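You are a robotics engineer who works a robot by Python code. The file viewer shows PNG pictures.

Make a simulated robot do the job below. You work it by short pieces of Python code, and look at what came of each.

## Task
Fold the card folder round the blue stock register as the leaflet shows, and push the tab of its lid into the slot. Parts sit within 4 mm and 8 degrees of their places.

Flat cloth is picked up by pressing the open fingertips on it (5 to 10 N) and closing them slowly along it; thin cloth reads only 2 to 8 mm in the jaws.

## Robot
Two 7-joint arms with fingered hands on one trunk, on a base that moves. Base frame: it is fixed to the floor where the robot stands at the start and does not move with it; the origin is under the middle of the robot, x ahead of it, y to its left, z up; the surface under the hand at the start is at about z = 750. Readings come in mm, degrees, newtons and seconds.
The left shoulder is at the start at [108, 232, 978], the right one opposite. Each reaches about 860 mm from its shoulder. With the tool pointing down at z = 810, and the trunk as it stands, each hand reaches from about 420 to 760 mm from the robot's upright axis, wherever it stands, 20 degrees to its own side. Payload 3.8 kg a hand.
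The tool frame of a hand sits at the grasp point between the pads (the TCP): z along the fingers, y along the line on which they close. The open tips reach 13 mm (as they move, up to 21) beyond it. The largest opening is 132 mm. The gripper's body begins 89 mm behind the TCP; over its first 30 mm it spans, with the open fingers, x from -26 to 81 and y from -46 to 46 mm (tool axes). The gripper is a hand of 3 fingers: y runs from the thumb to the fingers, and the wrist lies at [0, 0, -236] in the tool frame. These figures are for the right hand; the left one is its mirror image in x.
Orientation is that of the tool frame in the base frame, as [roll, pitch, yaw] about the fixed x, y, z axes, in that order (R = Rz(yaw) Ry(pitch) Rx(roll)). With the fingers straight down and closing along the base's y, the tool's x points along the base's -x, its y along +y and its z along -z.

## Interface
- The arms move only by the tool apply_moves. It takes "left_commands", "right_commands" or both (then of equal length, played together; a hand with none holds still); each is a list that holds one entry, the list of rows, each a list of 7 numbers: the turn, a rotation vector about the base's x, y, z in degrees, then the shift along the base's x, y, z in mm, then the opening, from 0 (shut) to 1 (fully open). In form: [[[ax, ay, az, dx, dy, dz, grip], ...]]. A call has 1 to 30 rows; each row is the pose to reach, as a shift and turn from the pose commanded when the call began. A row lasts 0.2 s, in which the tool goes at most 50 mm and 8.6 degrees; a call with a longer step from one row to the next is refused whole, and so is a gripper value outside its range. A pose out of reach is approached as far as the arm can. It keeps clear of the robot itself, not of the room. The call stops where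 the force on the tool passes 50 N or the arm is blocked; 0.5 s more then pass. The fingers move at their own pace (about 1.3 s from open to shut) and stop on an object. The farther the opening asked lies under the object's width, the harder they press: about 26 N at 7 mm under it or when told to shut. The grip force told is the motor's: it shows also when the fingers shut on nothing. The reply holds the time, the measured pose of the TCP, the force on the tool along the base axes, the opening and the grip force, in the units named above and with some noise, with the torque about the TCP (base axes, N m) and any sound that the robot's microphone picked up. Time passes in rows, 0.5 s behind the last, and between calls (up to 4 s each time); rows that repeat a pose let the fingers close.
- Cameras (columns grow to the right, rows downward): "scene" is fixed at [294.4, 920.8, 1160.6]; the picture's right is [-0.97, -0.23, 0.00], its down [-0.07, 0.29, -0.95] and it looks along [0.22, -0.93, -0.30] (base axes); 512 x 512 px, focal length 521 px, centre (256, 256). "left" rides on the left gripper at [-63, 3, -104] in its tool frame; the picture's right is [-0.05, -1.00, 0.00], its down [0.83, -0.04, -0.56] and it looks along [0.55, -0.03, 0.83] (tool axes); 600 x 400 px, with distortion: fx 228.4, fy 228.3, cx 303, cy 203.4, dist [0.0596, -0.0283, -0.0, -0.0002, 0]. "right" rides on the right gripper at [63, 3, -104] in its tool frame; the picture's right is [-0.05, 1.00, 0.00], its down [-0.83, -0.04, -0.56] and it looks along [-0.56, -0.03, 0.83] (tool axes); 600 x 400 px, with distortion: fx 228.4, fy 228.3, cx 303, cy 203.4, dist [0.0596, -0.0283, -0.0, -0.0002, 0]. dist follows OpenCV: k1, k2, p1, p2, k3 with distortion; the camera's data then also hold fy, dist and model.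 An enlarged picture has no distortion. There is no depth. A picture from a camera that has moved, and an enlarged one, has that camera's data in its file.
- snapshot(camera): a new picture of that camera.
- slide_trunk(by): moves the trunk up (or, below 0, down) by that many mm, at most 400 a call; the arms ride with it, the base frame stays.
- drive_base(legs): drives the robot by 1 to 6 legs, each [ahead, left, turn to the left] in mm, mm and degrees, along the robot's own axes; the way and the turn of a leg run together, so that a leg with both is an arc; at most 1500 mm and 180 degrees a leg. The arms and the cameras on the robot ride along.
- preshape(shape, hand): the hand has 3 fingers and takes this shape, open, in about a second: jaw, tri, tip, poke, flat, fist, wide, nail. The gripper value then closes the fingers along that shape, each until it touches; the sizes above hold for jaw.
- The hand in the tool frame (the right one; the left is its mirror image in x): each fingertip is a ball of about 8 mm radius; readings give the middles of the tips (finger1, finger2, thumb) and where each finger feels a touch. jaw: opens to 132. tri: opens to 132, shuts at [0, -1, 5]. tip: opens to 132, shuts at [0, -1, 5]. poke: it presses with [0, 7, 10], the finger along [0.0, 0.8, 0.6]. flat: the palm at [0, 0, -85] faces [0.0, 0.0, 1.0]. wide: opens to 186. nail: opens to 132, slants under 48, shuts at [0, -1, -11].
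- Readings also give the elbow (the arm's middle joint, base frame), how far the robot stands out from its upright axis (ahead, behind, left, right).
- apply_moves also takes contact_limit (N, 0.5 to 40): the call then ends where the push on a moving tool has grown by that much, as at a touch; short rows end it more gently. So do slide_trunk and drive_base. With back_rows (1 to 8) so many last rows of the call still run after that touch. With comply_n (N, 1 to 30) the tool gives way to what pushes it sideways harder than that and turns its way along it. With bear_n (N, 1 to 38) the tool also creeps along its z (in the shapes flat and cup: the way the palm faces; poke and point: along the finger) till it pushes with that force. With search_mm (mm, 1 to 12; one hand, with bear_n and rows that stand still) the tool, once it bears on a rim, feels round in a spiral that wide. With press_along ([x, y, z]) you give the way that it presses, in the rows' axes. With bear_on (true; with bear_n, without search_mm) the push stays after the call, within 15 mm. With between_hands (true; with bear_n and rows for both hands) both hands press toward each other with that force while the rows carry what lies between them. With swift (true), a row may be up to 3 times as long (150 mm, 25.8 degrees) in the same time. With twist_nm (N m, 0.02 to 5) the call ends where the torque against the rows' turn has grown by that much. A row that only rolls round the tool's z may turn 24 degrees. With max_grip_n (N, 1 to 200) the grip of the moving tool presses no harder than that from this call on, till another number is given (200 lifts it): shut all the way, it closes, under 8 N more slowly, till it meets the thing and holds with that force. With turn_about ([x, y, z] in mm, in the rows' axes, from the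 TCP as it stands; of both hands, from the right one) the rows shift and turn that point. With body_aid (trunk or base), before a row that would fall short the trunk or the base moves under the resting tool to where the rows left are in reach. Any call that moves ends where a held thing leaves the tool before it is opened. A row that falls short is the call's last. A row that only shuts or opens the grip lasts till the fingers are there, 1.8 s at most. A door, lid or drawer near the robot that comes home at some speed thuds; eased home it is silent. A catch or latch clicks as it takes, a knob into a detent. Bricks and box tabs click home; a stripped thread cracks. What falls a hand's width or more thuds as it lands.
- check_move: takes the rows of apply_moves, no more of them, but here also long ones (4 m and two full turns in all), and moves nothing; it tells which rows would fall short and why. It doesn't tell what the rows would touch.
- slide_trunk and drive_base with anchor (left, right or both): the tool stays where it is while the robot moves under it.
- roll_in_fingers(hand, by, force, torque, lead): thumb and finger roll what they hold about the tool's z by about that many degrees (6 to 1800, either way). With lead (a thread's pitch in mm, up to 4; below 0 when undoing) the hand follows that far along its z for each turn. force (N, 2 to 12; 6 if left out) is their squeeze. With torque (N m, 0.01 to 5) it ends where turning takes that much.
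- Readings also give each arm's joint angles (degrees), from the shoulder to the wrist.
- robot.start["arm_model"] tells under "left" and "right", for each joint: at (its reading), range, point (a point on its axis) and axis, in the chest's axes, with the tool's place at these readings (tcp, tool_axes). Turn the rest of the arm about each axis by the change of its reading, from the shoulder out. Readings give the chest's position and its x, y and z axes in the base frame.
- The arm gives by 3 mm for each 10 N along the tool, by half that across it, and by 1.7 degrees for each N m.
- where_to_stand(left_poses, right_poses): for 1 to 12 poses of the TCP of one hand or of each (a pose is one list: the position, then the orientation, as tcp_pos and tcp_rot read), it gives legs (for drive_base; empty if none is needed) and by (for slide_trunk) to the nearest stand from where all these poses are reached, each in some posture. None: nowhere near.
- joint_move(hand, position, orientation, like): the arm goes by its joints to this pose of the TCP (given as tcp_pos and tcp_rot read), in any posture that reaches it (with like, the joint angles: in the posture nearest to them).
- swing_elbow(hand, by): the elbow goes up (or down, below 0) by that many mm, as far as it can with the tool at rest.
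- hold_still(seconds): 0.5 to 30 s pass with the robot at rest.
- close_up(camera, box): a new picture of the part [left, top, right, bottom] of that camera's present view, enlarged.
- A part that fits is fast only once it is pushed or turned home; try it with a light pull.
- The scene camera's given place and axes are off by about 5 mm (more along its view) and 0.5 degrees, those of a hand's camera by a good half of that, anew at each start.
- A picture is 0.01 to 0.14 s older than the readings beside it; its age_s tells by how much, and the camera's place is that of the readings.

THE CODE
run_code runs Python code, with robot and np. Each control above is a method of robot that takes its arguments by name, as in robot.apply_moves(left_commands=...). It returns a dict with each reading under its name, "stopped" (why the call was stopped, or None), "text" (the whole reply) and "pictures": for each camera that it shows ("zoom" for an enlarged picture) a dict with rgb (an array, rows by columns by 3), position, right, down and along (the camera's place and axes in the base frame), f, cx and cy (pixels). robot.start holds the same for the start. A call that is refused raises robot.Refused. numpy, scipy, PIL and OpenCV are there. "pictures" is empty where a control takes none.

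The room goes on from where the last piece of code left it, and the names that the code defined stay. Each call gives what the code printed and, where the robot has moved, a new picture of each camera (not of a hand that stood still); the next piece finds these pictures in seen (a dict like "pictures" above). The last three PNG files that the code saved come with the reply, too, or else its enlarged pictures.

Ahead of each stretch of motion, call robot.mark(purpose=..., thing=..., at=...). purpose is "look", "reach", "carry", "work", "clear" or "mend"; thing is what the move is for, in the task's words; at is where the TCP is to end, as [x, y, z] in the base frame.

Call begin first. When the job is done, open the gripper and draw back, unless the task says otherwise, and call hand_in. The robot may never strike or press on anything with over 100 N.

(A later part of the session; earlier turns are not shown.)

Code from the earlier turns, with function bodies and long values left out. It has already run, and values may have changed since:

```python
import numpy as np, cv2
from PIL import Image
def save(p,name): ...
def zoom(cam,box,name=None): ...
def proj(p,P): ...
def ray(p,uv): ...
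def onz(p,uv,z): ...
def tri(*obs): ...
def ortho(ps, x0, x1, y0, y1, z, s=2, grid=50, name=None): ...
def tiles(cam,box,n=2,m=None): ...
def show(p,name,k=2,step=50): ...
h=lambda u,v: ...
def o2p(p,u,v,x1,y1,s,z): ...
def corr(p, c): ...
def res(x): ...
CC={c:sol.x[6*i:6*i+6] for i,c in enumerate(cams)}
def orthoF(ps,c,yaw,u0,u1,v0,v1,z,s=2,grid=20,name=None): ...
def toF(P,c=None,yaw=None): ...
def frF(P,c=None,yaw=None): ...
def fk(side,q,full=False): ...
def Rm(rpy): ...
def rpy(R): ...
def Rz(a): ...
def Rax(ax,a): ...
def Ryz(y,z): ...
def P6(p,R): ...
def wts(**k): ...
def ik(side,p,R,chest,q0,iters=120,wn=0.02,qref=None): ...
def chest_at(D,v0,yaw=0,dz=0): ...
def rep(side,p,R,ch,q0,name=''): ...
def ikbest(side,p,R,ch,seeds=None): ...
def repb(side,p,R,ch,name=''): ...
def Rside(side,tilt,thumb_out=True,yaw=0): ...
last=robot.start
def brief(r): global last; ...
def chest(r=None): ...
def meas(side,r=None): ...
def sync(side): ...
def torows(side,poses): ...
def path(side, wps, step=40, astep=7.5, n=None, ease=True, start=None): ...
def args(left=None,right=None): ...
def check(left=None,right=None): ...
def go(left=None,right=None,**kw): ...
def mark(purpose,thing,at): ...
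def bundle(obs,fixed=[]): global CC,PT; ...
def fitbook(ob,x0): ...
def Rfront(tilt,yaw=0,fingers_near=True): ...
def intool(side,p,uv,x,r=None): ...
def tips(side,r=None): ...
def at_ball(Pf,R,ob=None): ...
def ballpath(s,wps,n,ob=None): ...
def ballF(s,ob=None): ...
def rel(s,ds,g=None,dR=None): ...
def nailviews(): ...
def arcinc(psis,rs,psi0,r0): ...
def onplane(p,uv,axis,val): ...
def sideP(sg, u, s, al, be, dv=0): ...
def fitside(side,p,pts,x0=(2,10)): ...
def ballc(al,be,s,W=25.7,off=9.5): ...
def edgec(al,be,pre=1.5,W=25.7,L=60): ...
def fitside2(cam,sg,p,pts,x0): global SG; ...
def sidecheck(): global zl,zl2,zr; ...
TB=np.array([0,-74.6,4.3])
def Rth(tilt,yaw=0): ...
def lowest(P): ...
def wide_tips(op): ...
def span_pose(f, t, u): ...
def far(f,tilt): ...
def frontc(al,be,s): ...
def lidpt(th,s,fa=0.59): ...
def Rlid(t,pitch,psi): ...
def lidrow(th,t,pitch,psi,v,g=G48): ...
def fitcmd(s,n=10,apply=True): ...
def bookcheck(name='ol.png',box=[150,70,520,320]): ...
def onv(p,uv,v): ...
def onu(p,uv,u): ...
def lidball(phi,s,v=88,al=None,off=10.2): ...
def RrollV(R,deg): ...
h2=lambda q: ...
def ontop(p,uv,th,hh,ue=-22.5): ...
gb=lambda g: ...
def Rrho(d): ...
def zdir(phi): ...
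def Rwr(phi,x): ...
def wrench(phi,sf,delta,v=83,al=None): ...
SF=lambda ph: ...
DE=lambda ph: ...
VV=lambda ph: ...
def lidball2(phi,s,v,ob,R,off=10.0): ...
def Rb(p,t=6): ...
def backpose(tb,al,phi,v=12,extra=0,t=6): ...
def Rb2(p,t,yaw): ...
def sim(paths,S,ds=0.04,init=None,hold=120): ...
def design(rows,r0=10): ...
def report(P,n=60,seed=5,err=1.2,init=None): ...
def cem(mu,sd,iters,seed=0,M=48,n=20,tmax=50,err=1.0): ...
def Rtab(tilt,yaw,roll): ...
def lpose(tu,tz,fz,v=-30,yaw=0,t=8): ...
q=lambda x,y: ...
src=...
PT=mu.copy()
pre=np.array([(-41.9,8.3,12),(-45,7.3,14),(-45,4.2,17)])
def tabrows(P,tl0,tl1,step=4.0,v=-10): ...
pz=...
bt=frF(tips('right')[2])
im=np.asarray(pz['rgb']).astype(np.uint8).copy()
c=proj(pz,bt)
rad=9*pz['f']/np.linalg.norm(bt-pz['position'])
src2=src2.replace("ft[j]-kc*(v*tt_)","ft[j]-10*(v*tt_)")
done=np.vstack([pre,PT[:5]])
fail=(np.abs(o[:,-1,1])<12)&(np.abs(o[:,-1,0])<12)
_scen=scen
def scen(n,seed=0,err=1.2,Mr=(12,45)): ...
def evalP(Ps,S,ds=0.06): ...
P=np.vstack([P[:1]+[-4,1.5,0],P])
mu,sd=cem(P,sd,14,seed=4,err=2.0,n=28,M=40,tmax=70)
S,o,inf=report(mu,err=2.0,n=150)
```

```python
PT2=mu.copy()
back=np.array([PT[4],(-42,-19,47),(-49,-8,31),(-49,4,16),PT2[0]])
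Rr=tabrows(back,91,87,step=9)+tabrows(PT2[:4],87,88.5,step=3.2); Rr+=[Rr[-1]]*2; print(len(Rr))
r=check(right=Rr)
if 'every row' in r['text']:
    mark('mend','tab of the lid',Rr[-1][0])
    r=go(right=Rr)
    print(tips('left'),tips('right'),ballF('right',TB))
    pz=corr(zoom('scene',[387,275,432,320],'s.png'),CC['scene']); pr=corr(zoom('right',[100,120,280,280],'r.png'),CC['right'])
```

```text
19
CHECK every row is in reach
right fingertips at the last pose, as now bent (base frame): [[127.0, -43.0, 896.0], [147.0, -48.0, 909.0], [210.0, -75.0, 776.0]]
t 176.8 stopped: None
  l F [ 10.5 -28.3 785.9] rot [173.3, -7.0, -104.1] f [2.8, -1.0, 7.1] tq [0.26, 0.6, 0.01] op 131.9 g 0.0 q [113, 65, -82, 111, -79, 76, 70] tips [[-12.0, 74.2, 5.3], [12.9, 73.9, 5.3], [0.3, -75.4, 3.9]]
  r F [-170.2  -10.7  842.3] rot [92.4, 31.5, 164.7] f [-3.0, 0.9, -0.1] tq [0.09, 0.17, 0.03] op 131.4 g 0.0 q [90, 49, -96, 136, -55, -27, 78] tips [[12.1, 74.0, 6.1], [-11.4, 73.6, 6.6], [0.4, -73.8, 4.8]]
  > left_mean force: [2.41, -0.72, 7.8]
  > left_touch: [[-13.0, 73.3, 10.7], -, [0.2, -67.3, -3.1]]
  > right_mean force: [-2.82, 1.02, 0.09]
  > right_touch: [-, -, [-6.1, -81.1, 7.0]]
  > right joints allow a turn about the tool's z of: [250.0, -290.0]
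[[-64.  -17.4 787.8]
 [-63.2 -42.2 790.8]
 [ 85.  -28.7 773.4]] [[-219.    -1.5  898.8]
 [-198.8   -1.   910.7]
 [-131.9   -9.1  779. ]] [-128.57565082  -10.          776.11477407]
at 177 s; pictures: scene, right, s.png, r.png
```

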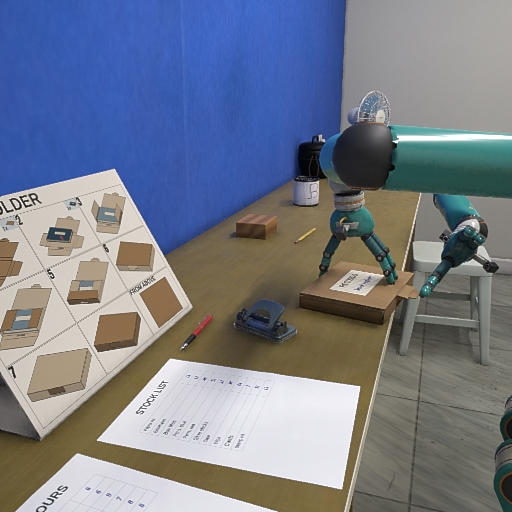

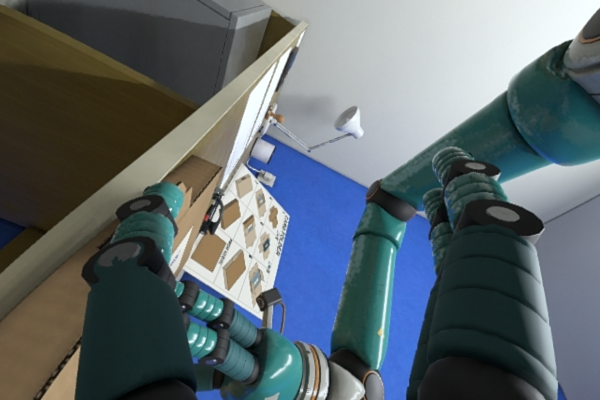

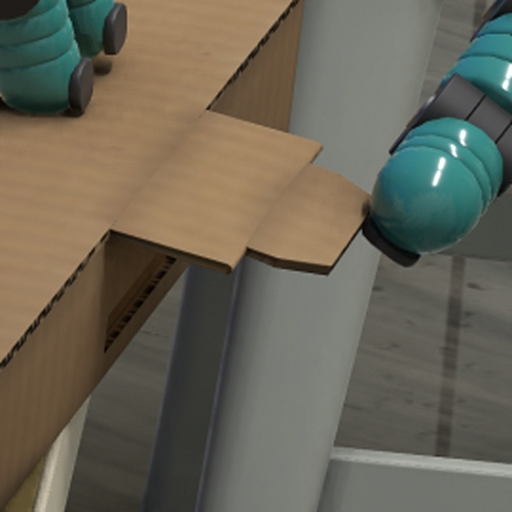

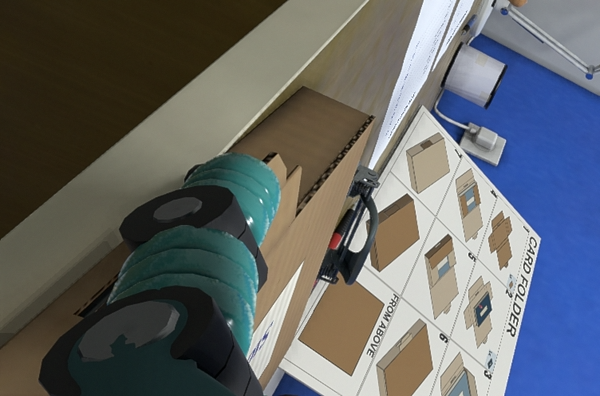

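```python
Rr=tabrows(PT2[3:6],89,92,step=3.5); Rr+=[Rr[-1]]; print(len(Rr))
mark('work','tab of the lid',Rr[-1][0])
r=go(right=Rr)
print(tips('left'),tips('right'),ballF('right',TB))
pz=corr(zoom('scene',[385,280,430,325],'s.png'),CC['scene']); pr=corr(zoom('right',[100,120,280,280],'r.png'),CC['right'])
```

```text
6
t 178.5 stopped: None
  l F [ 12.9 -27.3 785.9] rot [173.3, -7.0, -104.1] f [4.4, -1.1, 7.1] tq [0.26, 0.58, -0.03] op 131.1 g 0.0 q [113, 65, -82, 111, -79, 76, 70] tips [[-12.0, 74.2, 5.3], [12.9, 73.9, 5.3], [0.3, -75.4, 3.9]]
  r F [-186.2  -13.3  797. ] rot [87.8, 61.0, 161.0] f [-3.3, 1.5, -0.5] tq [0.05, 0.12, 0.1] op 131.8 g 0.2 q [85, 45, -102, 130, -75, -31, 60] tips [[12.1, 74.0, 6.1], [-11.4, 73.6, 6.6], [0.3, -74.9, 4.2]]
  > left_touch: [[-12.9, 74.8, 10.7], -, [-0.1, -66.8, -2.7]]
  > right_touch: [-, -, [-4.5, -83.0, 3.7]]
  > right joints allow a turn about the tool's z of: [290.0, -250.0]
[[-61.6 -16.4 787.8]
 [-60.8 -41.1 790.8]
 [ 87.4 -27.7 773.4]] [[-256.6   -5.4  822.4]
 [-244.8   -5.6  842.7]
 [-120.7  -10.6  760.5]] [-118.64898271  -10.          762.64480558]
at 179 s; pictures: scene, right, s.png, r.png
```

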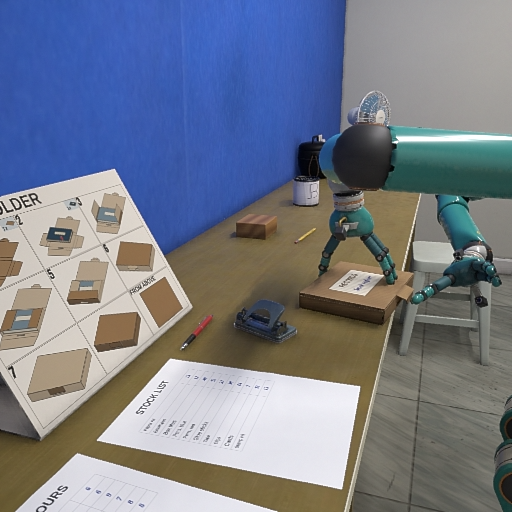

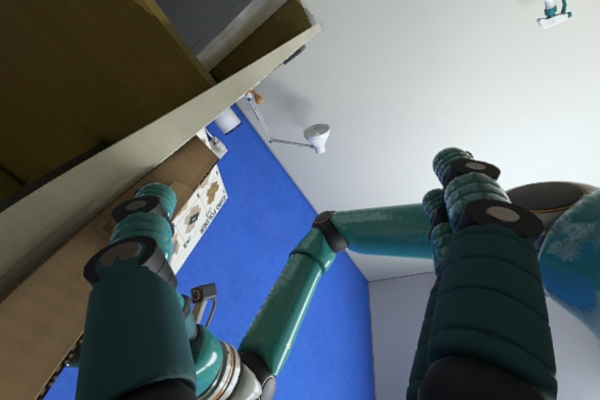

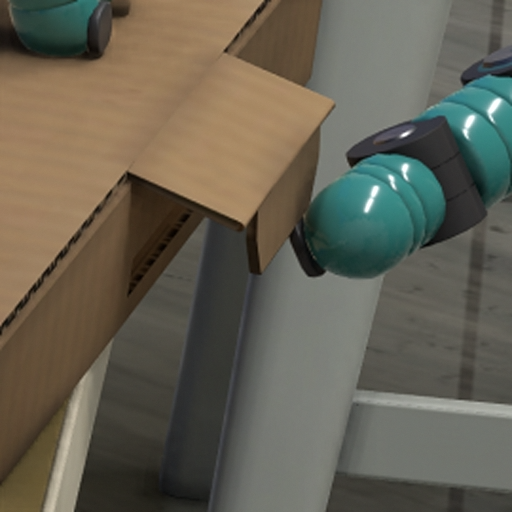

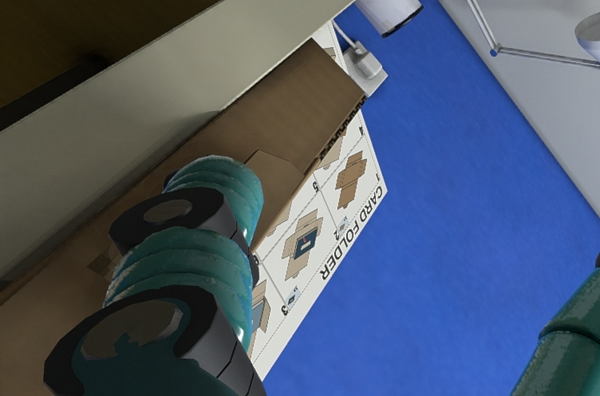

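```python
def tabstate(p,H,T,tip,vc=0):
    A=onv(p,H,32+vc); B=onv(p,T,32+vc); C=onv(p,tip,17+vc)
    ga=np.degrees(np.arctan2(A[2]-B[2],A[0]-B[0])); th=np.degrees(np.arctan2(B[2]-C[2],B[0]-C[0]))%360
    print('H',A,'T',B,'tip',C,'gamma',ga.round(0),'delta',(th-ga).round(0),'len',np.hypot(*(A-B)[[0,2]]).round(1),np.hypot(*(B-C)[[0,2]]).round(1),'tip radius',np.hypot(*(A-C)[[0,2]]).round(1)); return A,B,C
A,B,C=tabstate(pz,(130,177),(243,227),(257,273))
print('ball',onv(pz,(358,226),-10.6))
```

```text
H [-89.5  32.  780.8] T [-108.8   32.   775.6] tip [-108.7   17.   761.7] gamma 15.0 delta 75.0 len 20.0 13.9 tip radius 27.1
ball [-119.2  -10.6  762.4]
at 179 s; pictures: none, as the robot has not moved
```

```python
INIT=(17,72,4,45)
def evalP(Ps,S,ds=0.05):
    n=len(S['mu']); M=len(Ps); SS={k:np.tile(v,M) for k,v in S.items()}
    o,inf=sim(np.repeat(Ps,n,0),SS,ds=ds,hold=60,init=INIT)
    dm=o[:,-1,1]; c=np.minimum(np.clip(140-dm,0,None)/30+np.clip(dm-155,0,None)/30+np.clip(inf['wall']-2,0,None)*0.3+np.clip(inf['tip']-2,0,None)*0.2+np.clip(inf['f']-5,0,None)*0.1,3.5)
    c=c.reshape(M,n); L=np.abs(np.diff(Ps[:,:,2],axis=1)).sum(1)
    return c.mean(1)+0.002*L,o,inf
def scen(n,seed=0,err=1.2,Mr=(28,50)): return _scen(n,seed,err,Mr)
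P=np.array([(-29.9,-18.4,61),(-27,-18.2,61),(-23,-17.8,66),(-16.5,-16.3,72),(-12,-12,80)],float)
sd=np.tile([0.8,0.8,3.5],(len(P),1)); sd[:2]=0
def cem2(mu,sd,iters,**k):
    fix=mu[:2].copy()
    for i in range(iters):
        mu,sd=cem(mu,sd,1,seed=10+i,**k); mu[:2]=fix; sd[:2]=0
    return mu
mu=cem2(P,sd,12,err=1.7,n=30,M=40); print(); S,o,inf=report(mu,err=1.7,n=150,init=INIT)
```

```text
0 0.71 [0.54 0.55] | 0 0.97 [0.76 0.8 ] | 0 0.69 [0.55 0.63] | 0 0.54 [0.48 0.53] | 0 0.4 [0.34 0.34] | 0 0.39 [0.35 0.35] | 0 0.73 [0.69 0.7 ] | 0 0.55 [0.5  0.51] | 0 0.38 [0.36 0.36] | 0 0.55 [0.54 0.54] | 0 0.83 [0.72 0.73] | 0 0.52 [0.49 0.5 ] | 
[-27.  -18.2  61. ] [14. 17. 19. 22. 32.] [45. 63. 66. 69. 74.]
[-20.9 -21.5  76.6] [18. 21. 25. 30. 45.] [48. 74. 80. 85. 94.]
[-16.7 -15.5  88. ] [ 6. 10. 13. 20. 36.] [ 83. 108. 115. 119. 130.]
[-11.7  -9.6 101.2] [-5. -2.  2.  6. 24.] [121. 141. 146. 150. 158.]
[-11.7  -9.6 101.2] [-8. -3. -1.  3. 19.] [ 59. 143. 147. 151. 155.]
{'wall': [0.0, 0.0, 0.0, 0.0, 0.0], 'tip': [0.0, 0.0, 0.0, 0.0, 0.0], 'f': [3.6, 4.5, 5.2, 6.3, 9.8], 'dmax': [124.3, 143.5, 147.5, 154.4, 160.2]} ok 0.9533333333333334
at 179 s; pictures: none, as the robot has not moved
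```

```python
Hh=np.array([-89.0,780.4])
P=np.array([(-29.6,-17.8,61),(-22,-18.8,71),(-16.5,-15.5,81),(-12.3,-10.8,90)],float)
Rr=tabrows(P,92.5,95,step=3.5); Rr+=[Rr[-1]]*2; print(len(Rr))
r=check(right=Rr)
if 'every row' in r['text']:
    mark('work','tab of the lid',Rr[-1][0])
    r=go(right=Rr)
    print(tips('left'),tips('right'),ballF('right',TB))
    pz=corr(zoom('scene',[383,278,428,323],'s.png'),CC['scene']); pr=corr(zoom('right',[100,120,280,280],'r.png'),CC['right'])
```

```text
9
CHECK every row is in reach
right fingertips at the last pose, as now bent (base frame): [[95.0, -34.0, 758.0], [95.0, -36.0, 781.0], [238.0, -83.0, 770.0]]
t 181.1 stopped: None
  l F [ 12.5 -27.3 786.1] rot [173.5, -7.0, -104.2] f [3.0, -0.6, 8.5] tq [0.17, 0.44, 0.02] op 131.8 g 0.1 q [113, 65, -82, 111, -79, 76, 70] tips [[-12.0, 74.2, 5.3], [12.9, 73.9, 5.3], [0.3, -75.4, 3.9]]
  r F [-177.2  -11.9  769.6] rot [-1.2, 86.0, 71.1] f [-0.7, -0.1, -2.1] tq [0.03, 0.1, 0.03] op 131.8 g 0.0 q [83, 43, -104, 122, -90, -35, 44] tips [[12.1, 74.0, 6.1], [-11.4, 73.6, 6.6], [-0.1, -75.0, 4.3]]
  > left_mean force: [3.8, -0.79, 7.97]
  > left_touch: [[-12.7, 74.4, 11.0], -, [-0.1, -66.8, -2.8]]
  > right_mean force: [-1.09, 1.12, -1.71]
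  > right_touch: [-, -, [-5.8, -77.0, 5.6]]
  > right joints allow a turn about the tool's z of: [120.0, -270.0]
[[-62.  -16.3 787.7]
 [-61.3 -41.  790.7]
 [ 87.  -27.8 773.8]] [[-250.8   -1.7  757.8]
 [-250.4   -2.9  781.3]
 [-102.   -10.9  770.1]] [-101.3  -10.   769.6]
at 181 s; pictures: scene, right, s.png, r.png
```

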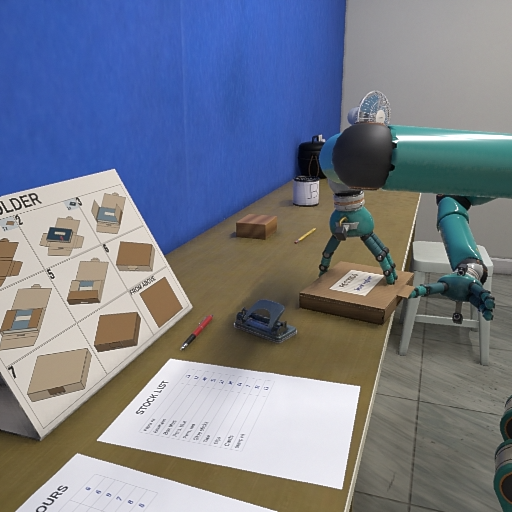

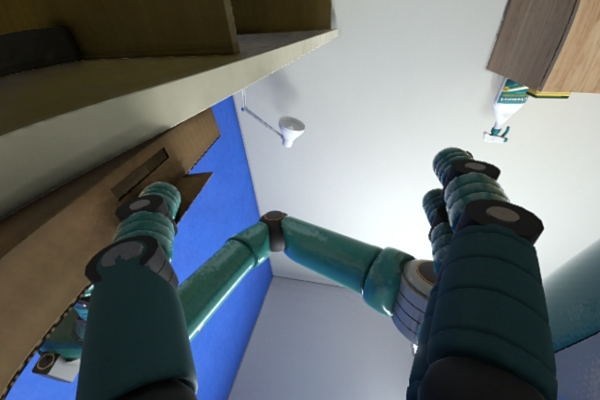

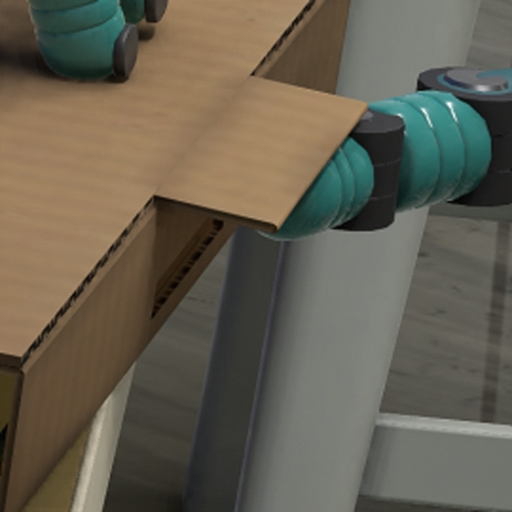

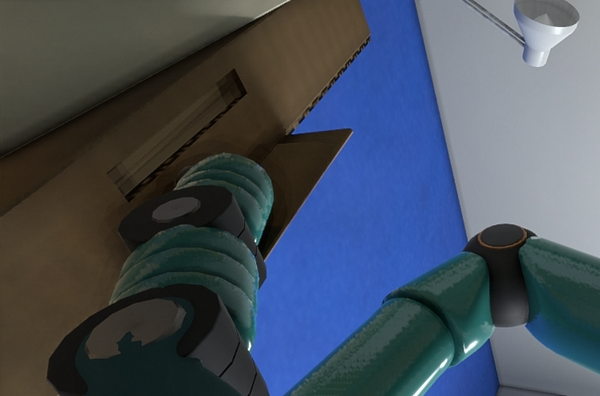

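```python
P=np.array([(-12.3,-10.8,90),(-19,-16.5,85),(-30,-18.5,76),(-37.5,-9,66),(-37,4,57),(-29,13.5,50),(-19,15,46)],float)
Rr=tabrows(P,94,88,step=8); print(len(Rr))
r=check(right=Rr)
if 'every row' in r['text']:
    mark('reach','lip of the lid',Rr[-1][0])
    r=go(right=Rr)
    print(tips('left'),tips('right'),ballF('right',TB))
    pz=corr(zoom('scene',[383,278,428,323],'s.png'),CC['scene']); pr=corr(zoom('right',[60,120,260,300],'r.png'),CC['right'])
```

```text
12
CHECK every row is in reach
right fingertips at the last pose, as now bent (base frame): [[121.0, -40.0, 890.0], [137.0, -44.0, 907.0], [230.0, -80.0, 795.0]]
t 183.9 stopped: None
  l F [ 11.4 -29.  786. ] rot [173.4, -7.0, -104.2] f [2.3, -1.1, 7.8] tq [0.2, 0.47, 0.03] op 131.8 g 0.0 q [113, 65, -82, 111, -79, 76, 70] tips [[-12.0, 74.2, 5.3], [12.9, 73.9, 5.3], [0.3, -75.4, 3.9]]
  r F [-163.1  -11.1  848.7] rot [94.2, 45.8, 166.3] f [-2.5, -0.5, -0.8] tq [0.02, 0.13, -0.02] op 131.7 g 0.2 q [92, 49, -95, 136, -51, -26, 62] tips [[12.1, 74.0, 6.1], [-11.4, 73.6, 6.6], [-0.1, -75.0, 4.3]]
  > left_touch: [[-13.2, 73.9, 11.0], -, [0.2, -66.4, -2.7]]
  > right_touch: [-, -, [-5.3, -83.4, 3.8]]
  > right joints allow a turn about the tool's z of: [270.0, -270.0]
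[[-63.2 -18.  787.8]
 [-62.4 -42.7 790.8]
 [ 85.8 -29.5 773.6]] [[-2.244e+02 -1.200e+00  8.912e+02]
 [-2.077e+02 -3.000e-01  9.077e+02]
 [-1.091e+02 -1.090e+01  7.964e+02]] [-108.   -10.   795.4]
at 184 s; pictures: scene, right, s.png, r.png
```

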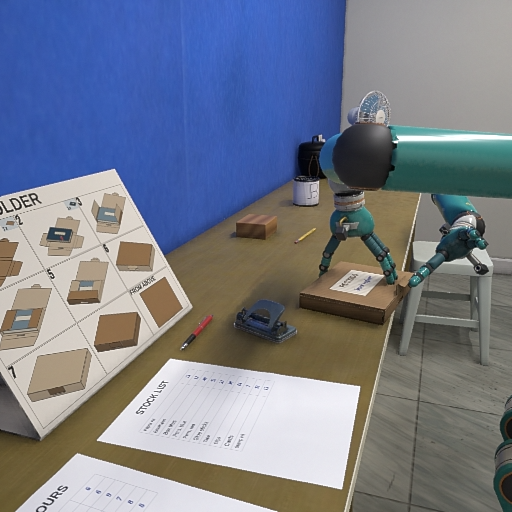

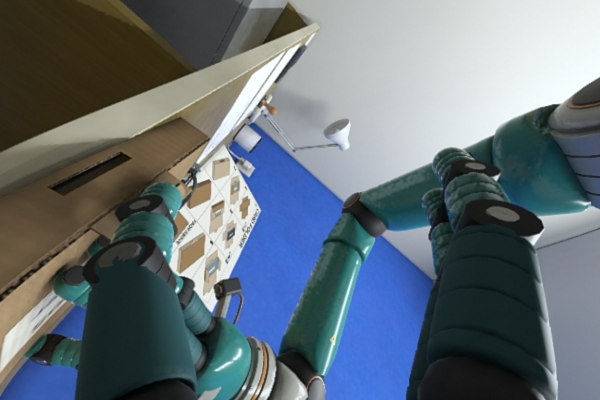

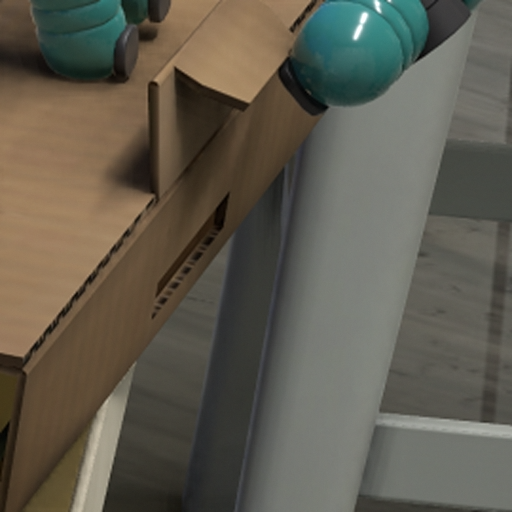

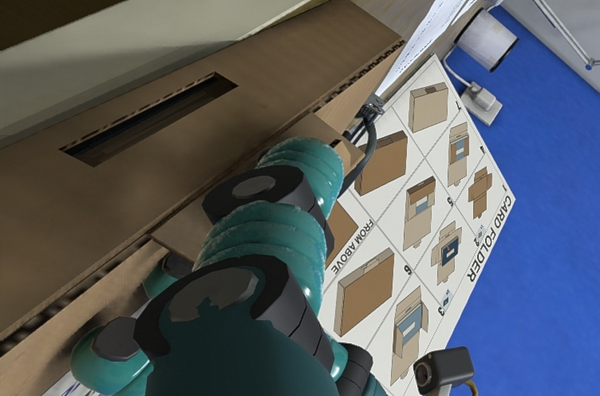

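```python
P=np.array([(-19,15,46),(-26,10,44),(-34,5,42),(-42,6,39),(-43,18,35),(-34,30,32),(-22,33,30)],float)
Rr=tabrows(P,88,86,step=9); print(len(Rr))
r=check(right=Rr)
if 'every row' in r['text']:
    mark('mend','lip of the lid',Rr[-1][0])
    r=go(right=Rr)
    print(tips('left'),tips('right'),ballF('right',TB))
    pz=corr(zoom('scene',[383,270,428,315],'s.png'),CC['scene']); pr=corr(zoom('right',[20,120,260,320],'r.png'),CC['right'])
```

```text
10
CHECK every row is in reach
right fingertips at the last pose, as now bent (base frame): [[149.0, -43.0, 935.0], [169.0, -48.0, 948.0], [227.0, -79.0, 813.0]]
t 186.5 stopped: None
  l F [ 11.2 -29.1 786.2] rot [173.3, -6.9, -104.1] f [2.2, -0.6, 9.2] tq [0.19, 0.41, 0.01] op 131.7 g 0.1 q [113, 65, -82, 111, -79, 76, 70] tips [[-12.0, 74.2, 5.3], [12.9, 73.9, 5.3], [0.3, -75.4, 4.3]]
  r F [-148.5   -8.7  878.9] rot [95.4, 30.1, 166.1] f [-0.4, -0.5, 0.4] tq [-0.02, -0.01, -0.01] op 131.8 g 0.0 q [96, 51, -91, 138, -38, -24, 72] tips [[12.1, 74.0, 6.1], [-11.4, 73.6, 6.6], [-0.1, -75.0, 4.3]]
  > left_touch: [[-13.3, 73.3, 11.5], -, [0.1, -66.4, -2.7]]
  > right joints allow a turn about the tool's z of: [240.0, -300.0]
[[-63.4 -18.2 788.1]
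 [-62.6 -42.9 791.1]
 [ 85.6 -29.5 773.3]] [[-195.9    3.3  936.1]
 [-175.4    4.2  947.5]
 [-110.7  -10.6  814. ]] [-111.   -10.   813.4]
at 186 s; pictures: scene, right, s.png, r.png
```

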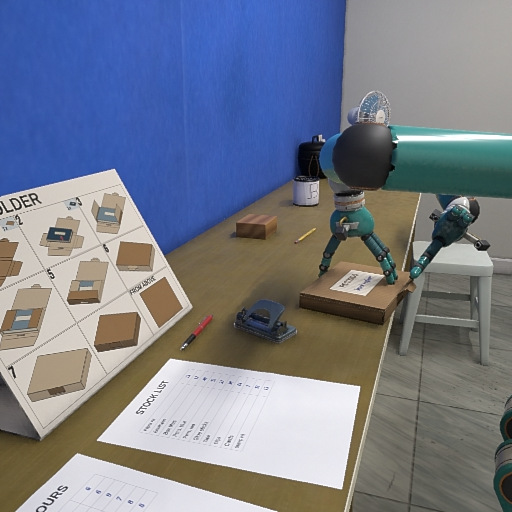

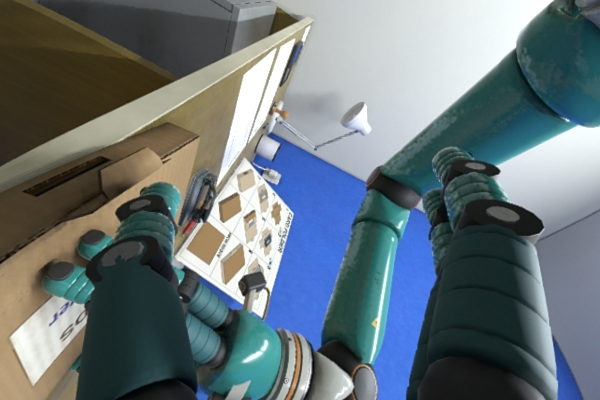

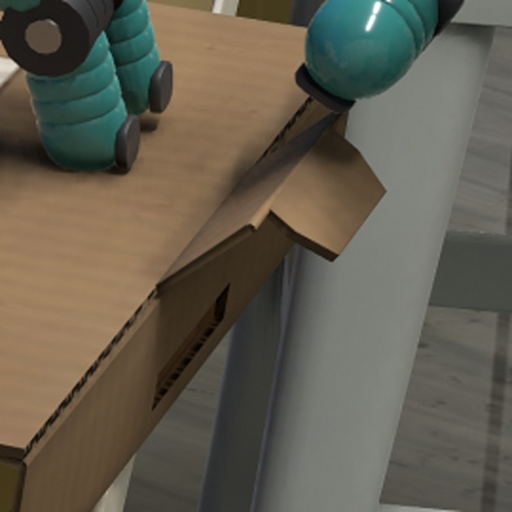

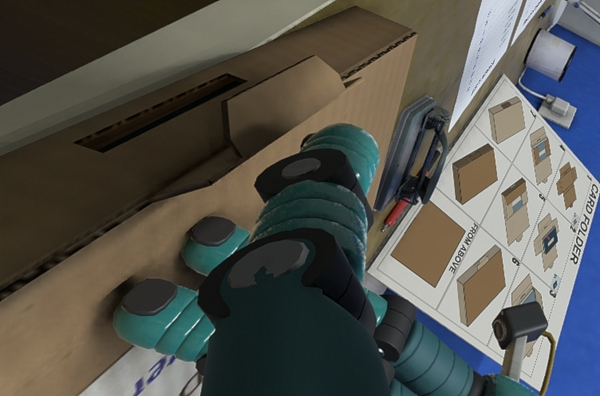

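```python
A,B,C=tabstate(pz,(158,292),(254,228),(331,259),vc=-1)
for n,a,b in [('tip L',(333,260),(315,55)),('tip R',(386,190),(226,98)),('T R',(340,110),(213,183)),('slot L bottom',(153,409),(226,72)),('slot L top',(157,378),(248,82)),('slot R top',(230,284),(103,152)),('H L',(158,289),(343,86))]:
    X,e=tri((pz,a),(pr,b)); print(n,toF(X).round(1),e)
save(zoom('right',[10,140,130,220]),'a.png'); save(zoom('scene',[391,290,411,310]),'b.png')
```

```text
H [-90.2  31.  780.4] T [-105.    31.   794.7] tip [-114.9   16.   785.8] gamma -44.0 delta 86.0 len 20.6 13.3 tip radius 25.3
tip L [-115.8   17.5  786. ] [0.4, 0.4]
tip R [-117.   -17.   786.7] [0.9, 0.9]
T R [-104.8  -31.5  794.9] [0.4, 0.4]
slot L bottom [-89.7  23.4 755.5] [0.6, 0.6]
slot L top [-89.6  23.9 762. ] [0.1, 0.1]
slot R top [-90.3 -23.7 762.2] [0.4, 0.4]
H L [-92.4  40.2 784.4] [0.3, 0.3]
at 186 s; pictures: a.png, b.png
```

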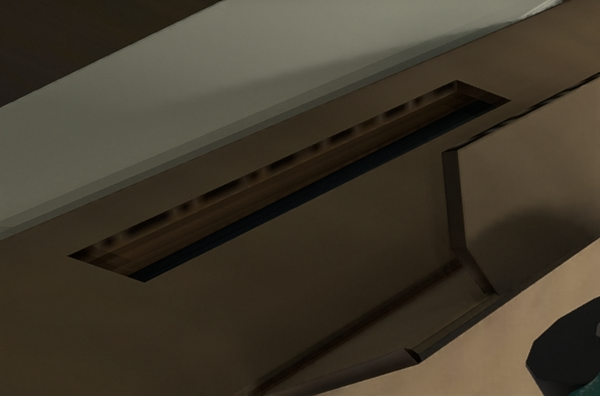

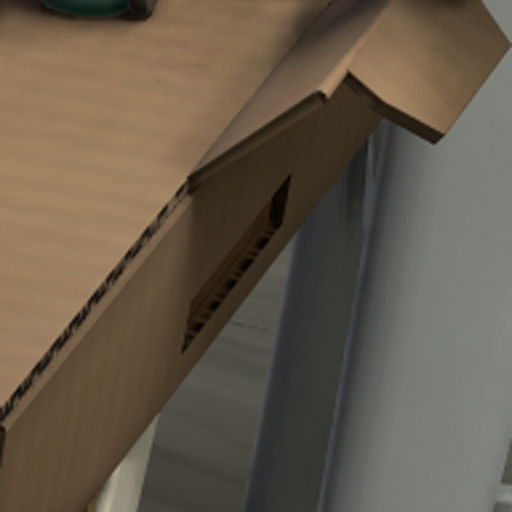

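```python
Hh=np.array([-89.8,780.3])
def lipball(ga,xf,roll,push=0,h=0):
    g=np.radians(ga); e=np.array([-np.cos(g),-np.sin(g)]); n=np.array([-np.sin(g),np.cos(g)]); ro=np.radians(roll)
    Rm_=np.array([[np.cos(ro),-np.sin(ro)],[np.sin(ro),np.cos(ro)]])
    d=max([8.3]+[(Rm_@np.array([s*4.2,-9.4]))@(-n)+1.2 for s in (1,-1)])
    b=xf*e+(d+0.75-push)*n; return np.array([b[0],b[1]+h,roll])
P=np.array([(-22,33,30),(-11,30,29),lipball(-44,18,28,-4),lipball(-30,18,28,0.5),lipball(-12,17.5,28,1),lipball(8,16.5,28,1.2),lipball(28,15,29,1.5),lipball(40,14.5,30,1.5),lipball(48,14,30,1.5)])
print(P.round(1))
Rr=tabrows(P,86,88,step=7); Rr+=[Rr[-1]]; print(len(Rr))
r=check(right=Rr)
if 'every row' in r['text']:
    mark('work','lip of the lid',Rr[-1][0])
    r=go(right=Rr)
    print(tips('left'),tips('right'),ballF('right',TB))
    pz=corr(zoom('scene',[387,282,423,318],'s.png'),CC['scene']); pr=corr(zoom('right',[60,120,260,300],'r.png'),CC['right'])
```

```text
[[-22.   33.   30. ]
 [-11.   30.   29. ]
 [ -3.9  21.9  28. ]
 [-10.6  17.7  28. ]
 [-14.9  14.3  28. ]
 [-17.9   8.6  28. ]
 [-17.9   1.7  29. ]
 [-17.8  -1.3  30. ]
 [-17.3  -3.3  30. ]]
12
CHECK every row is in reach
right fingertips at the last pose, as now bent (base frame): [[151.0, -48.0, 899.0], [171.0, -54.0, 911.0], [231.0, -80.0, 777.0]]
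t 189.3 stopped: None
  l F [ 11.  -29.1 785.8] rot [173.3, -6.9, -104.1] f [2.2, -0.9, 7.6] tq [0.21, 0.46, -0.01] op 131.4 g 0.1 q [113, 65, -82, 111, -79, 76, 70] tips [[-12.0, 74.2, 5.3], [12.9, 73.9, 5.3], [0.3, -75.6, 4.4]]
  r F [-146.5  -11.3  840.9] rot [92.9, 30.1, 165.0] f [-0.9, 0.2, 1.2] tq [0.01, 0.05, 0.03] op 132.0 g 0.0 q [84, 50, -87, 133, -49, -17, 75] tips [[12.1, 74.0, 6.1], [-11.4, 73.6, 6.6], [0.3, -74.4, 6.0]]
  > left_touch: [[-12.9, 73.8, 10.9], -, [0.1, -66.0, -2.9]]
  > right_touch: [-, -, [-4.6, -81.3, 10.3]]
  > right joints allow a turn about the tool's z of: [250.0, -290.0]
[[-63.6 -18.3 787.7]
 [-62.8 -43.  790.7]
 [ 85.6 -29.6 772.7]] [[-193.9   -1.7  898.5]
 [-173.4   -1.1  909.9]
 [-109.4   -9.   776.2]] [-107.11041371  -10.          777.0475083 ]
at 189 s; pictures: scene, right, s.png, r.png
```

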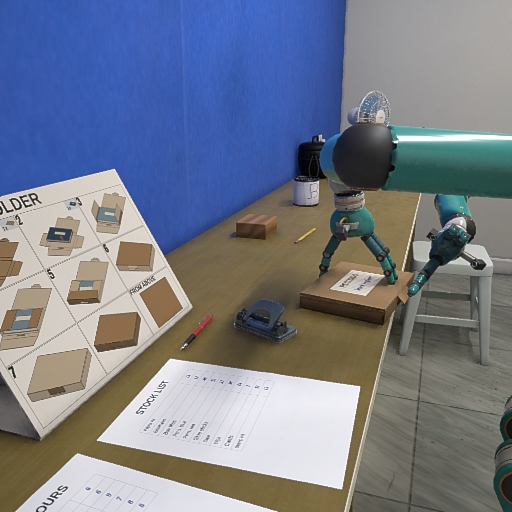

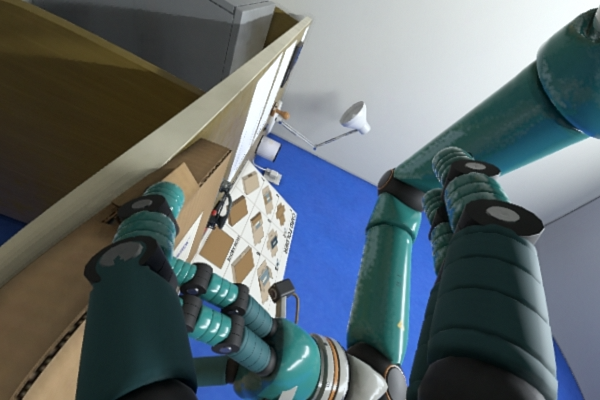

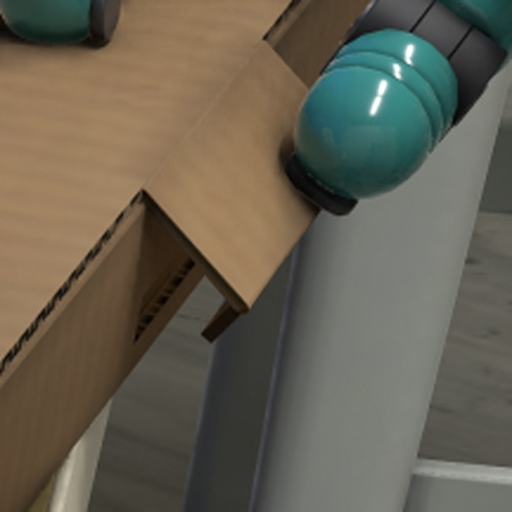

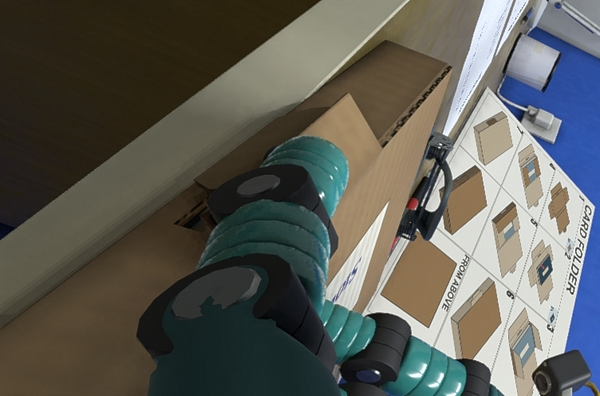

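```python
A,B,C=tabstate(pz,(143,194),(244,309),(207,336),vc=-1)
X,e=tri((pz,(247,308)),(pr,(348,93))); print('T L',toF(X).round(1),e)
X,e=tri((pz,(145,190)),(pr,(381,146))); print('H L',toF(X).round(1),e)
print('slot L bottom',onv(pz,(135,343),22.8),'top',onv(pz,(139,299),22.8))
print('tip R (right cam)',onv(pr,(195,180),-17))
```

```text
H [-90.5  31.  780.5] T [-105.1   31.   766.7] tip [-97.3  16.  755.6] gamma 43.0 delta 82.0 len 20.1 13.6 tip radius 25.8
T L [-106.    32.1  767.1] [0.4, 0.4]
H L [-91.3  32.4 781.1] [0.6, 0.6]
slot L bottom [-89.2  22.8 755.4] top [-89.3  22.8 761.9]
tip R (right cam) [-98.6 -17.  755. ]
at 189 s; pictures: none, as the robot has not moved
```

```python
Lr=[lpose(84.3,771.8,789),lpose(84.3,772.3,791.5),lpose(84.3,772.5,793.2),lpose(84.3,772.5,793.2)]
P=np.array([lipball(48,14,30,1.5,0.5),lipball(50,14,31,1.7,2.5),lipball(53,13.8,32,2,4.2),lipball(56,13.6,33,2.2,4.5),lipball(56,13.6,33,2.2,4.5)]); print(P.round(1))
Rr=[(at_ball((Hh[0]+x,-10,Hh[1]+z),Rtab(88,-2,ro),TB),Rtab(88,-2,ro),1.0) for x,z,ro in P]
mark('work','tab of the lid',Rr[-1][0])
r=go(left=Lr,right=Rr)
print(tips('left'),tips('right'),ballF('right',TB))
pz=corr(zoom('scene',[387,282,423,318],'s.png'),CC['scene']); pr=corr(zoom('right',[60,120,260,300],'r.png'),CC['right'])
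```

```text
[[-17.3  -2.8  30. ]
 [-17.   -1.5  31. ]
 [-16.5  -0.7  32. ]
 [-15.9  -1.2  33. ]
 [-15.9  -1.2  33. ]]
t 190.8 stopped: None
  l F [ 13.6 -28.9 788.3] rot [171.8, -7.0, -104.0] f [2.4, -1.0, 0.0] tq [0.02, -0.02, -0.01] op 131.4 g 0.1 q [113, 64, -82, 109, -77, 77, 68] tips [[-12.4, 71.1, 7.7], [12.9, 73.9, 5.3], [0.8, -74.2, 5.1]]
  r F [-148.5   -9.2  840.2] rot [93.4, 32.8, 165.4] f [-1.4, -0.1, 0.7] tq [0.04, 0.11, 0.01] op 130.1 g 0.0 q [85, 50, -88, 133, -50, -19, 72] tips [[12.1, 74.0, 6.1], [-11.4, 73.6, 6.6], [-0.1, -74.1, 2.5]]
  > left_touch: [-, -, [0.2, -65.1, -2.0]]
  > right_touch: [-, -, [-5.0, -84.4, 2.3]]
  > left joints allow a turn about the tool's z of: [240.0, -100.0]
  > right joints allow a turn about the tool's z of: [250.0, -290.0]
[[-58.1 -17.8 789.3]
 [-60.  -42.7 795.1]
 [ 86.4 -30.1 772.9]] [[-1.986e+02  8.000e-01  8.954e+02]
 [-1.786e+02  1.500e+00  9.078e+02]
 [-1.082e+02 -1.060e+01  7.780e+02]] [-105.73172462  -10.          779.14151985]
at 191 s; pictures: scene, s.png, r.png
```

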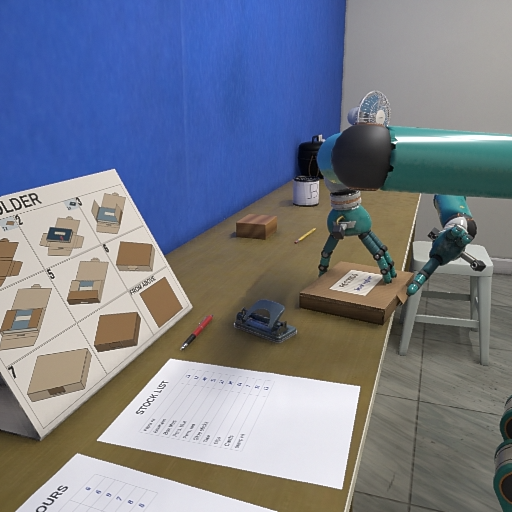

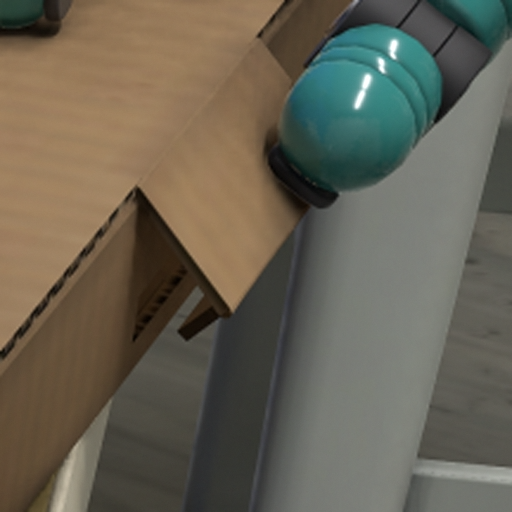

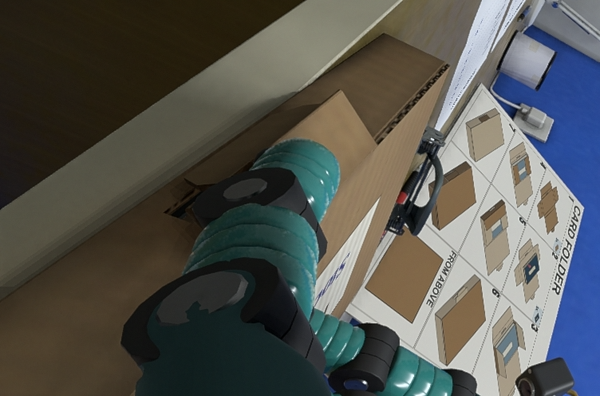

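```python
A,B,C=tabstate(pz,(136,191),(226,314),(182,334),vc=-1)
def cornerball(ga,h,psi,roll=12,push=2.2):
    g=np.radians(ga); T=20.3*np.array([-np.cos(g),-np.sin(g)])+[0,h]; d=np.array([np.cos(np.radians(psi)),np.sin(np.radians(psi))])
    pd=np.array([np.cos(np.radians(min(psi,0))),np.sin(np.radians(min(psi,0)))])
    b=T-9.05*d+push*pd; return np.array([b[0],b[1],roll])
P=np.array([lipball(54,14,28,2.2,2),lipball(53,16.5,21,2.2,0.5),lipball(52,19,15,3.2),cornerball(51,0,-25),cornerball(50,0,-3),cornerball(50,0,15),cornerball(52,1.5,15),cornerball(55,4.2,15),cornerball(55,4.2,15)]); print(P.round(1))
Rr=[(at_ball((Hh[0]+x,-10,Hh[1]+z),Rtab(88,-4,ro),TB),Rtab(88,-4,ro),1.0) for x,z,ro in P]
Lr=[lpose(84.3,772.5,793.2)]*5+[lpose(84.3,772.5,795)]
r=check(left=Lr,right=Rr)
if 'every row' in r['text']:
    mark('work','tab of the lid',Rr[-1][0])
    r=go(left=Lr,right=Rr)
    print(tips('left'),tips('right'),ballF('right',TB))
    pz=corr(zoom('scene',[387,282,423,318],'s.png'),CC['scene']); pr=corr(zoom('right',[60,120,260,300],'r.png'),CC['right'])
```

```text
H [-89.5  31.  780.7] T [-102.8   31.   765.5] tip [-93.9  16.  755.2] gamma 49.0 delta 82.0 len 20.2 13.6 tip radius 25.9
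[[-16.4  -3.4  28. ]
 [-17.9  -6.7  21. ]
 [-18.6  -9.6  15. ]
 [-19.  -12.9  12. ]
 [-19.9 -15.2  12. ]
 [-19.6 -17.9  12. ]
 [-19.  -16.8  12. ]
 [-18.2 -14.8  12. ]
 [-18.2 -14.8  12. ]]
CHECK every row is in reach
left fingertips at the last pose, as now bent (base frame): [[274.0, -100.0, 791.0], [266.0, -122.0, 796.0], [410.0, -148.0, 772.0]]
right fingertips at the last pose, as now bent (base frame): [[191.0, -59.0, 908.0], [214.0, -66.0, 913.0], [230.0, -81.0, 765.0]]
t 192.8 stopped: None
  l F [ 12.9 -28.6 789. ] rot [171.1, -6.7, -103.8] f [2.7, -1.2, 1.1] tq [0.05, 0.07, -0.01] op 131.1 g 0.0 q [113, 64, -82, 108, -77, 78, 68] tips [[-12.6, 74.5, 5.8], [12.9, 73.9, 5.3], [0.8, -74.2, 5.1]]
  r F [-123.2  -10.2  839. ] rot [92.3, 12.1, 162.0] f [-1.2, 0.0, -0.3] tq [0.05, 0.09, 0.02] op 131.3 g 0.1 q [80, 50, -80, 130, -44, -14, 86] tips [[12.1, 74.0, 6.1], [-11.4, 73.6, 6.6], [0.6, -76.2, 3.9]]
  > left_touch: [[-12.2, 73.5, 11.2], -, [-0.3, -65.2, -1.9]]
  > right_touch: [-, -, [-5.0, -71.7, -0.6]]
  > left joints allow a turn about the tool's z of: [240.0, -110.0]
  > right joints allow a turn about the tool's z of: [230.0, -310.0]
[[-61.9 -17.3 793.3]
 [-60.6 -42.5 796.7]
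 [ 85.5 -29.6 772.7]] [[-1.500e+02  2.000e-01  9.085e+02]
 [-1.270e+02 -4.000e-01  9.130e+02]
 [-1.078e+02 -1.010e+01  7.643e+02]] [-107.98523039  -10.          765.52890114]
at 193 s; pictures: scene, right, s.png, r.png
```

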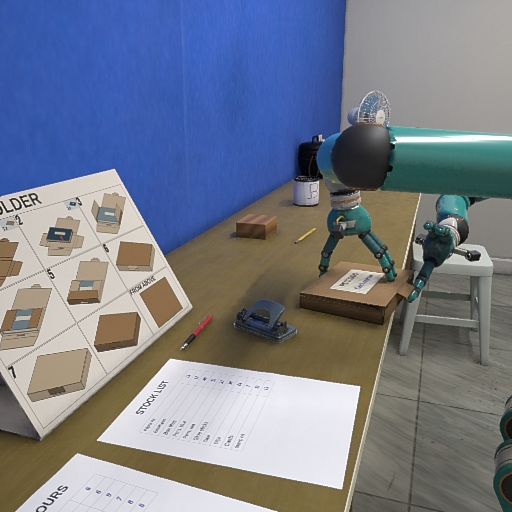

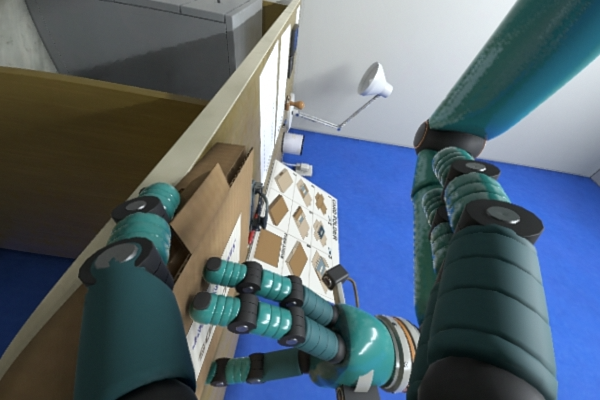

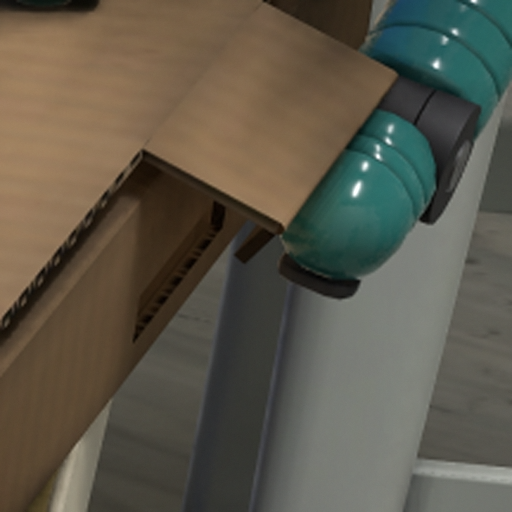

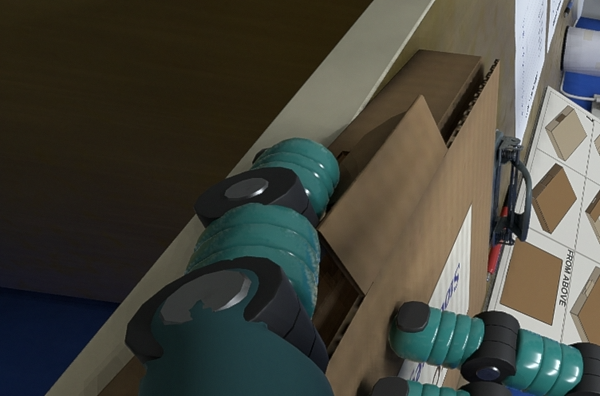

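```python
A,B,C=tabstate(pz,(143,154),(279,231),(239,259),vc=-1)
for n,a,b in [('T L',(283,228),(421,95)),('H L',(146,150),(447,148)),('T R',(398,73),(318,226)),('H R',(264,1),(365,294))]:
    X,e=tri((pz,a),(pr,b)); print(n,toF(X).round(1),e)
print('ball',onv(pz,(341,222),-11),'slot',onv(pz,(135,343),22.8),onv(pz,(139,299),22.8),'wall top',onv(pz,(100,228),48))
print(last['text'][:1100])
```

```text
H [-90.   31.  786.2] T [-108.8   31.   778.7] tip [-100.7   16.   767.6] gamma 22.0 delta 104.0 len 20.2 13.7 tip radius 21.5
T L [-110.1   32.9  779.6] [0.6, 0.6]
H L [-91.2  33.1 787.1] [0.6, 0.6]
T R [-110.7  -30.9  779.8] [0.9, 0.9]
H R [-91.  -31.3 787.2] [0.6, 0.6]
ball [-108.2  -11.   764.8] slot [-89.2  22.8 755.4] [-89.3  22.8 761.9] wall top [-89.1  48.  781.4]
clock: 192.8
left_tcp_pos: [341.6, -128.9, 789.0]
left_tcp_rot: [171.1, -6.7, -103.8]
left_contact_force: [2.7, -1.2, 1.1]
left_ft_torque: [0.05, 0.07, -0.01]
left_opening: 131.1
left_grip_force: 0.0
left_shape: nail
left_fingertips: [[-12.6, 74.5, 5.8], [12.9, 73.9, 5.3], [0.8, -74.2, 5.1]]
left_touch: [[-12.2, 73.5, 11.2], -, [-0.3, -65.2, -1.9]]
left_joint angles: [113.2, 63.9, -82.0, 108.4, -76.6, 77.6, 68.0]
left_elbow: [322.9, 179.9, 1067.8]
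right_tcp_pos: [215.1, -75.4, 839.0]
right_tcp_rot: [92.3, 12.1, 162.0]
right_contact_force: [-1.2, 0.0, -0.3]
right_ft_torque: [0.05, 0.09, 0.02]
right_opening: 131.3
right_grip_force: 0.1
right_shape: nail
right_fingertips: [[12.1, 74.0, 6.1], [-11.4, 73.6, 6.6], [0.6, -76.2, 3.9]]
right_touch: [-, -, [-5.0, -71.7, -0.6]]
right_joint angles: [79.5, 49.8, -80.5, 130.2, -43.5, -13.9, 86.0]
right_elbow: [92.7, -591.1, 886.0]
left joints allow a turn about the tool's z of: [240.0, -110.0]
right joints allow a turn about the tool's z of: [230.0, -310.0]
trunk travel left (down, up): [-337.0, 144.0]
robot x, y, heading: [-134.8, -126.6, -15.2]
at 193 s; pictures: none, as the robot has not moved
```

```python
def rrow(u,z,ro=10,yaw=-4,v=-10,tl=88): R=Rtab(tl,yaw,ro); return (at_ball((u,v,z),R,TB),R,1.0)
Rr=[rrow(-112,764.5,12),rrow(-119,767,11),rrow(-123,773),rrow(-122.5,778.5)]
Lr=[lpose(84.3,772.5,794.4),lpose(84.3,772.5,793.7)]
mark('mend','tab of the lid',Rr[-1][0])
r=go(left=Lr,right=Rr)
print(tips('left'),tips('right'),ballF('right',TB))
pz=corr(zoom('scene',[389,279,429,319],'s.png'),CC['scene']); pr=corr(zoom('right',[60,120,260,300],'r.png'),CC['right'])
```

```text
t 194.3 stopped: None
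  l F [ 11.6 -30.3 787.6] rot [171.2, -6.8, -103.9] f [3.4, 0.9, 1.5] tq [0.03, 0.03, -0.01] op 131.9 g 0.1 q [113, 64, -82, 108, -77, 78, 68] tips [[-11.9, 73.9, 5.3], [12.9, 73.9, 5.3], [0.8, -74.2, 5.1]]
  r F [-137.2  -12.3  853.9] rot [92.5, 10.1, 161.9] f [0.3, -0.6, 0.3] tq [0.02, 0.0, 0.0] op 132.1 g 0.1 q [83, 50, -83, 134, -39, -18, 85] tips [[12.1, 74.0, 6.1], [-11.4, 73.6, 6.6], [-0.7, -75.1, 5.4]]
  > left_touch: [[-11.5, 72.8, 11.5], -, [0.2, -64.7, -2.4]]
  > left joints allow a turn about the tool's z of: [240.0, -130.0]
  > right joints allow a turn about the tool's z of: [230.0, -310.0]
[[-62.5 -19.5 792.2]
 [-61.9 -44.1 795.2]
 [ 84.2 -31.4 771.4]] [[-161.6   -1.8  924.3]
 [-138.4   -2.5  928. ]
 [-123.3  -10.9  779.9]] [-122.5  -10.   778.5]
at 194 s; pictures: scene, right, s.png, r.png
```

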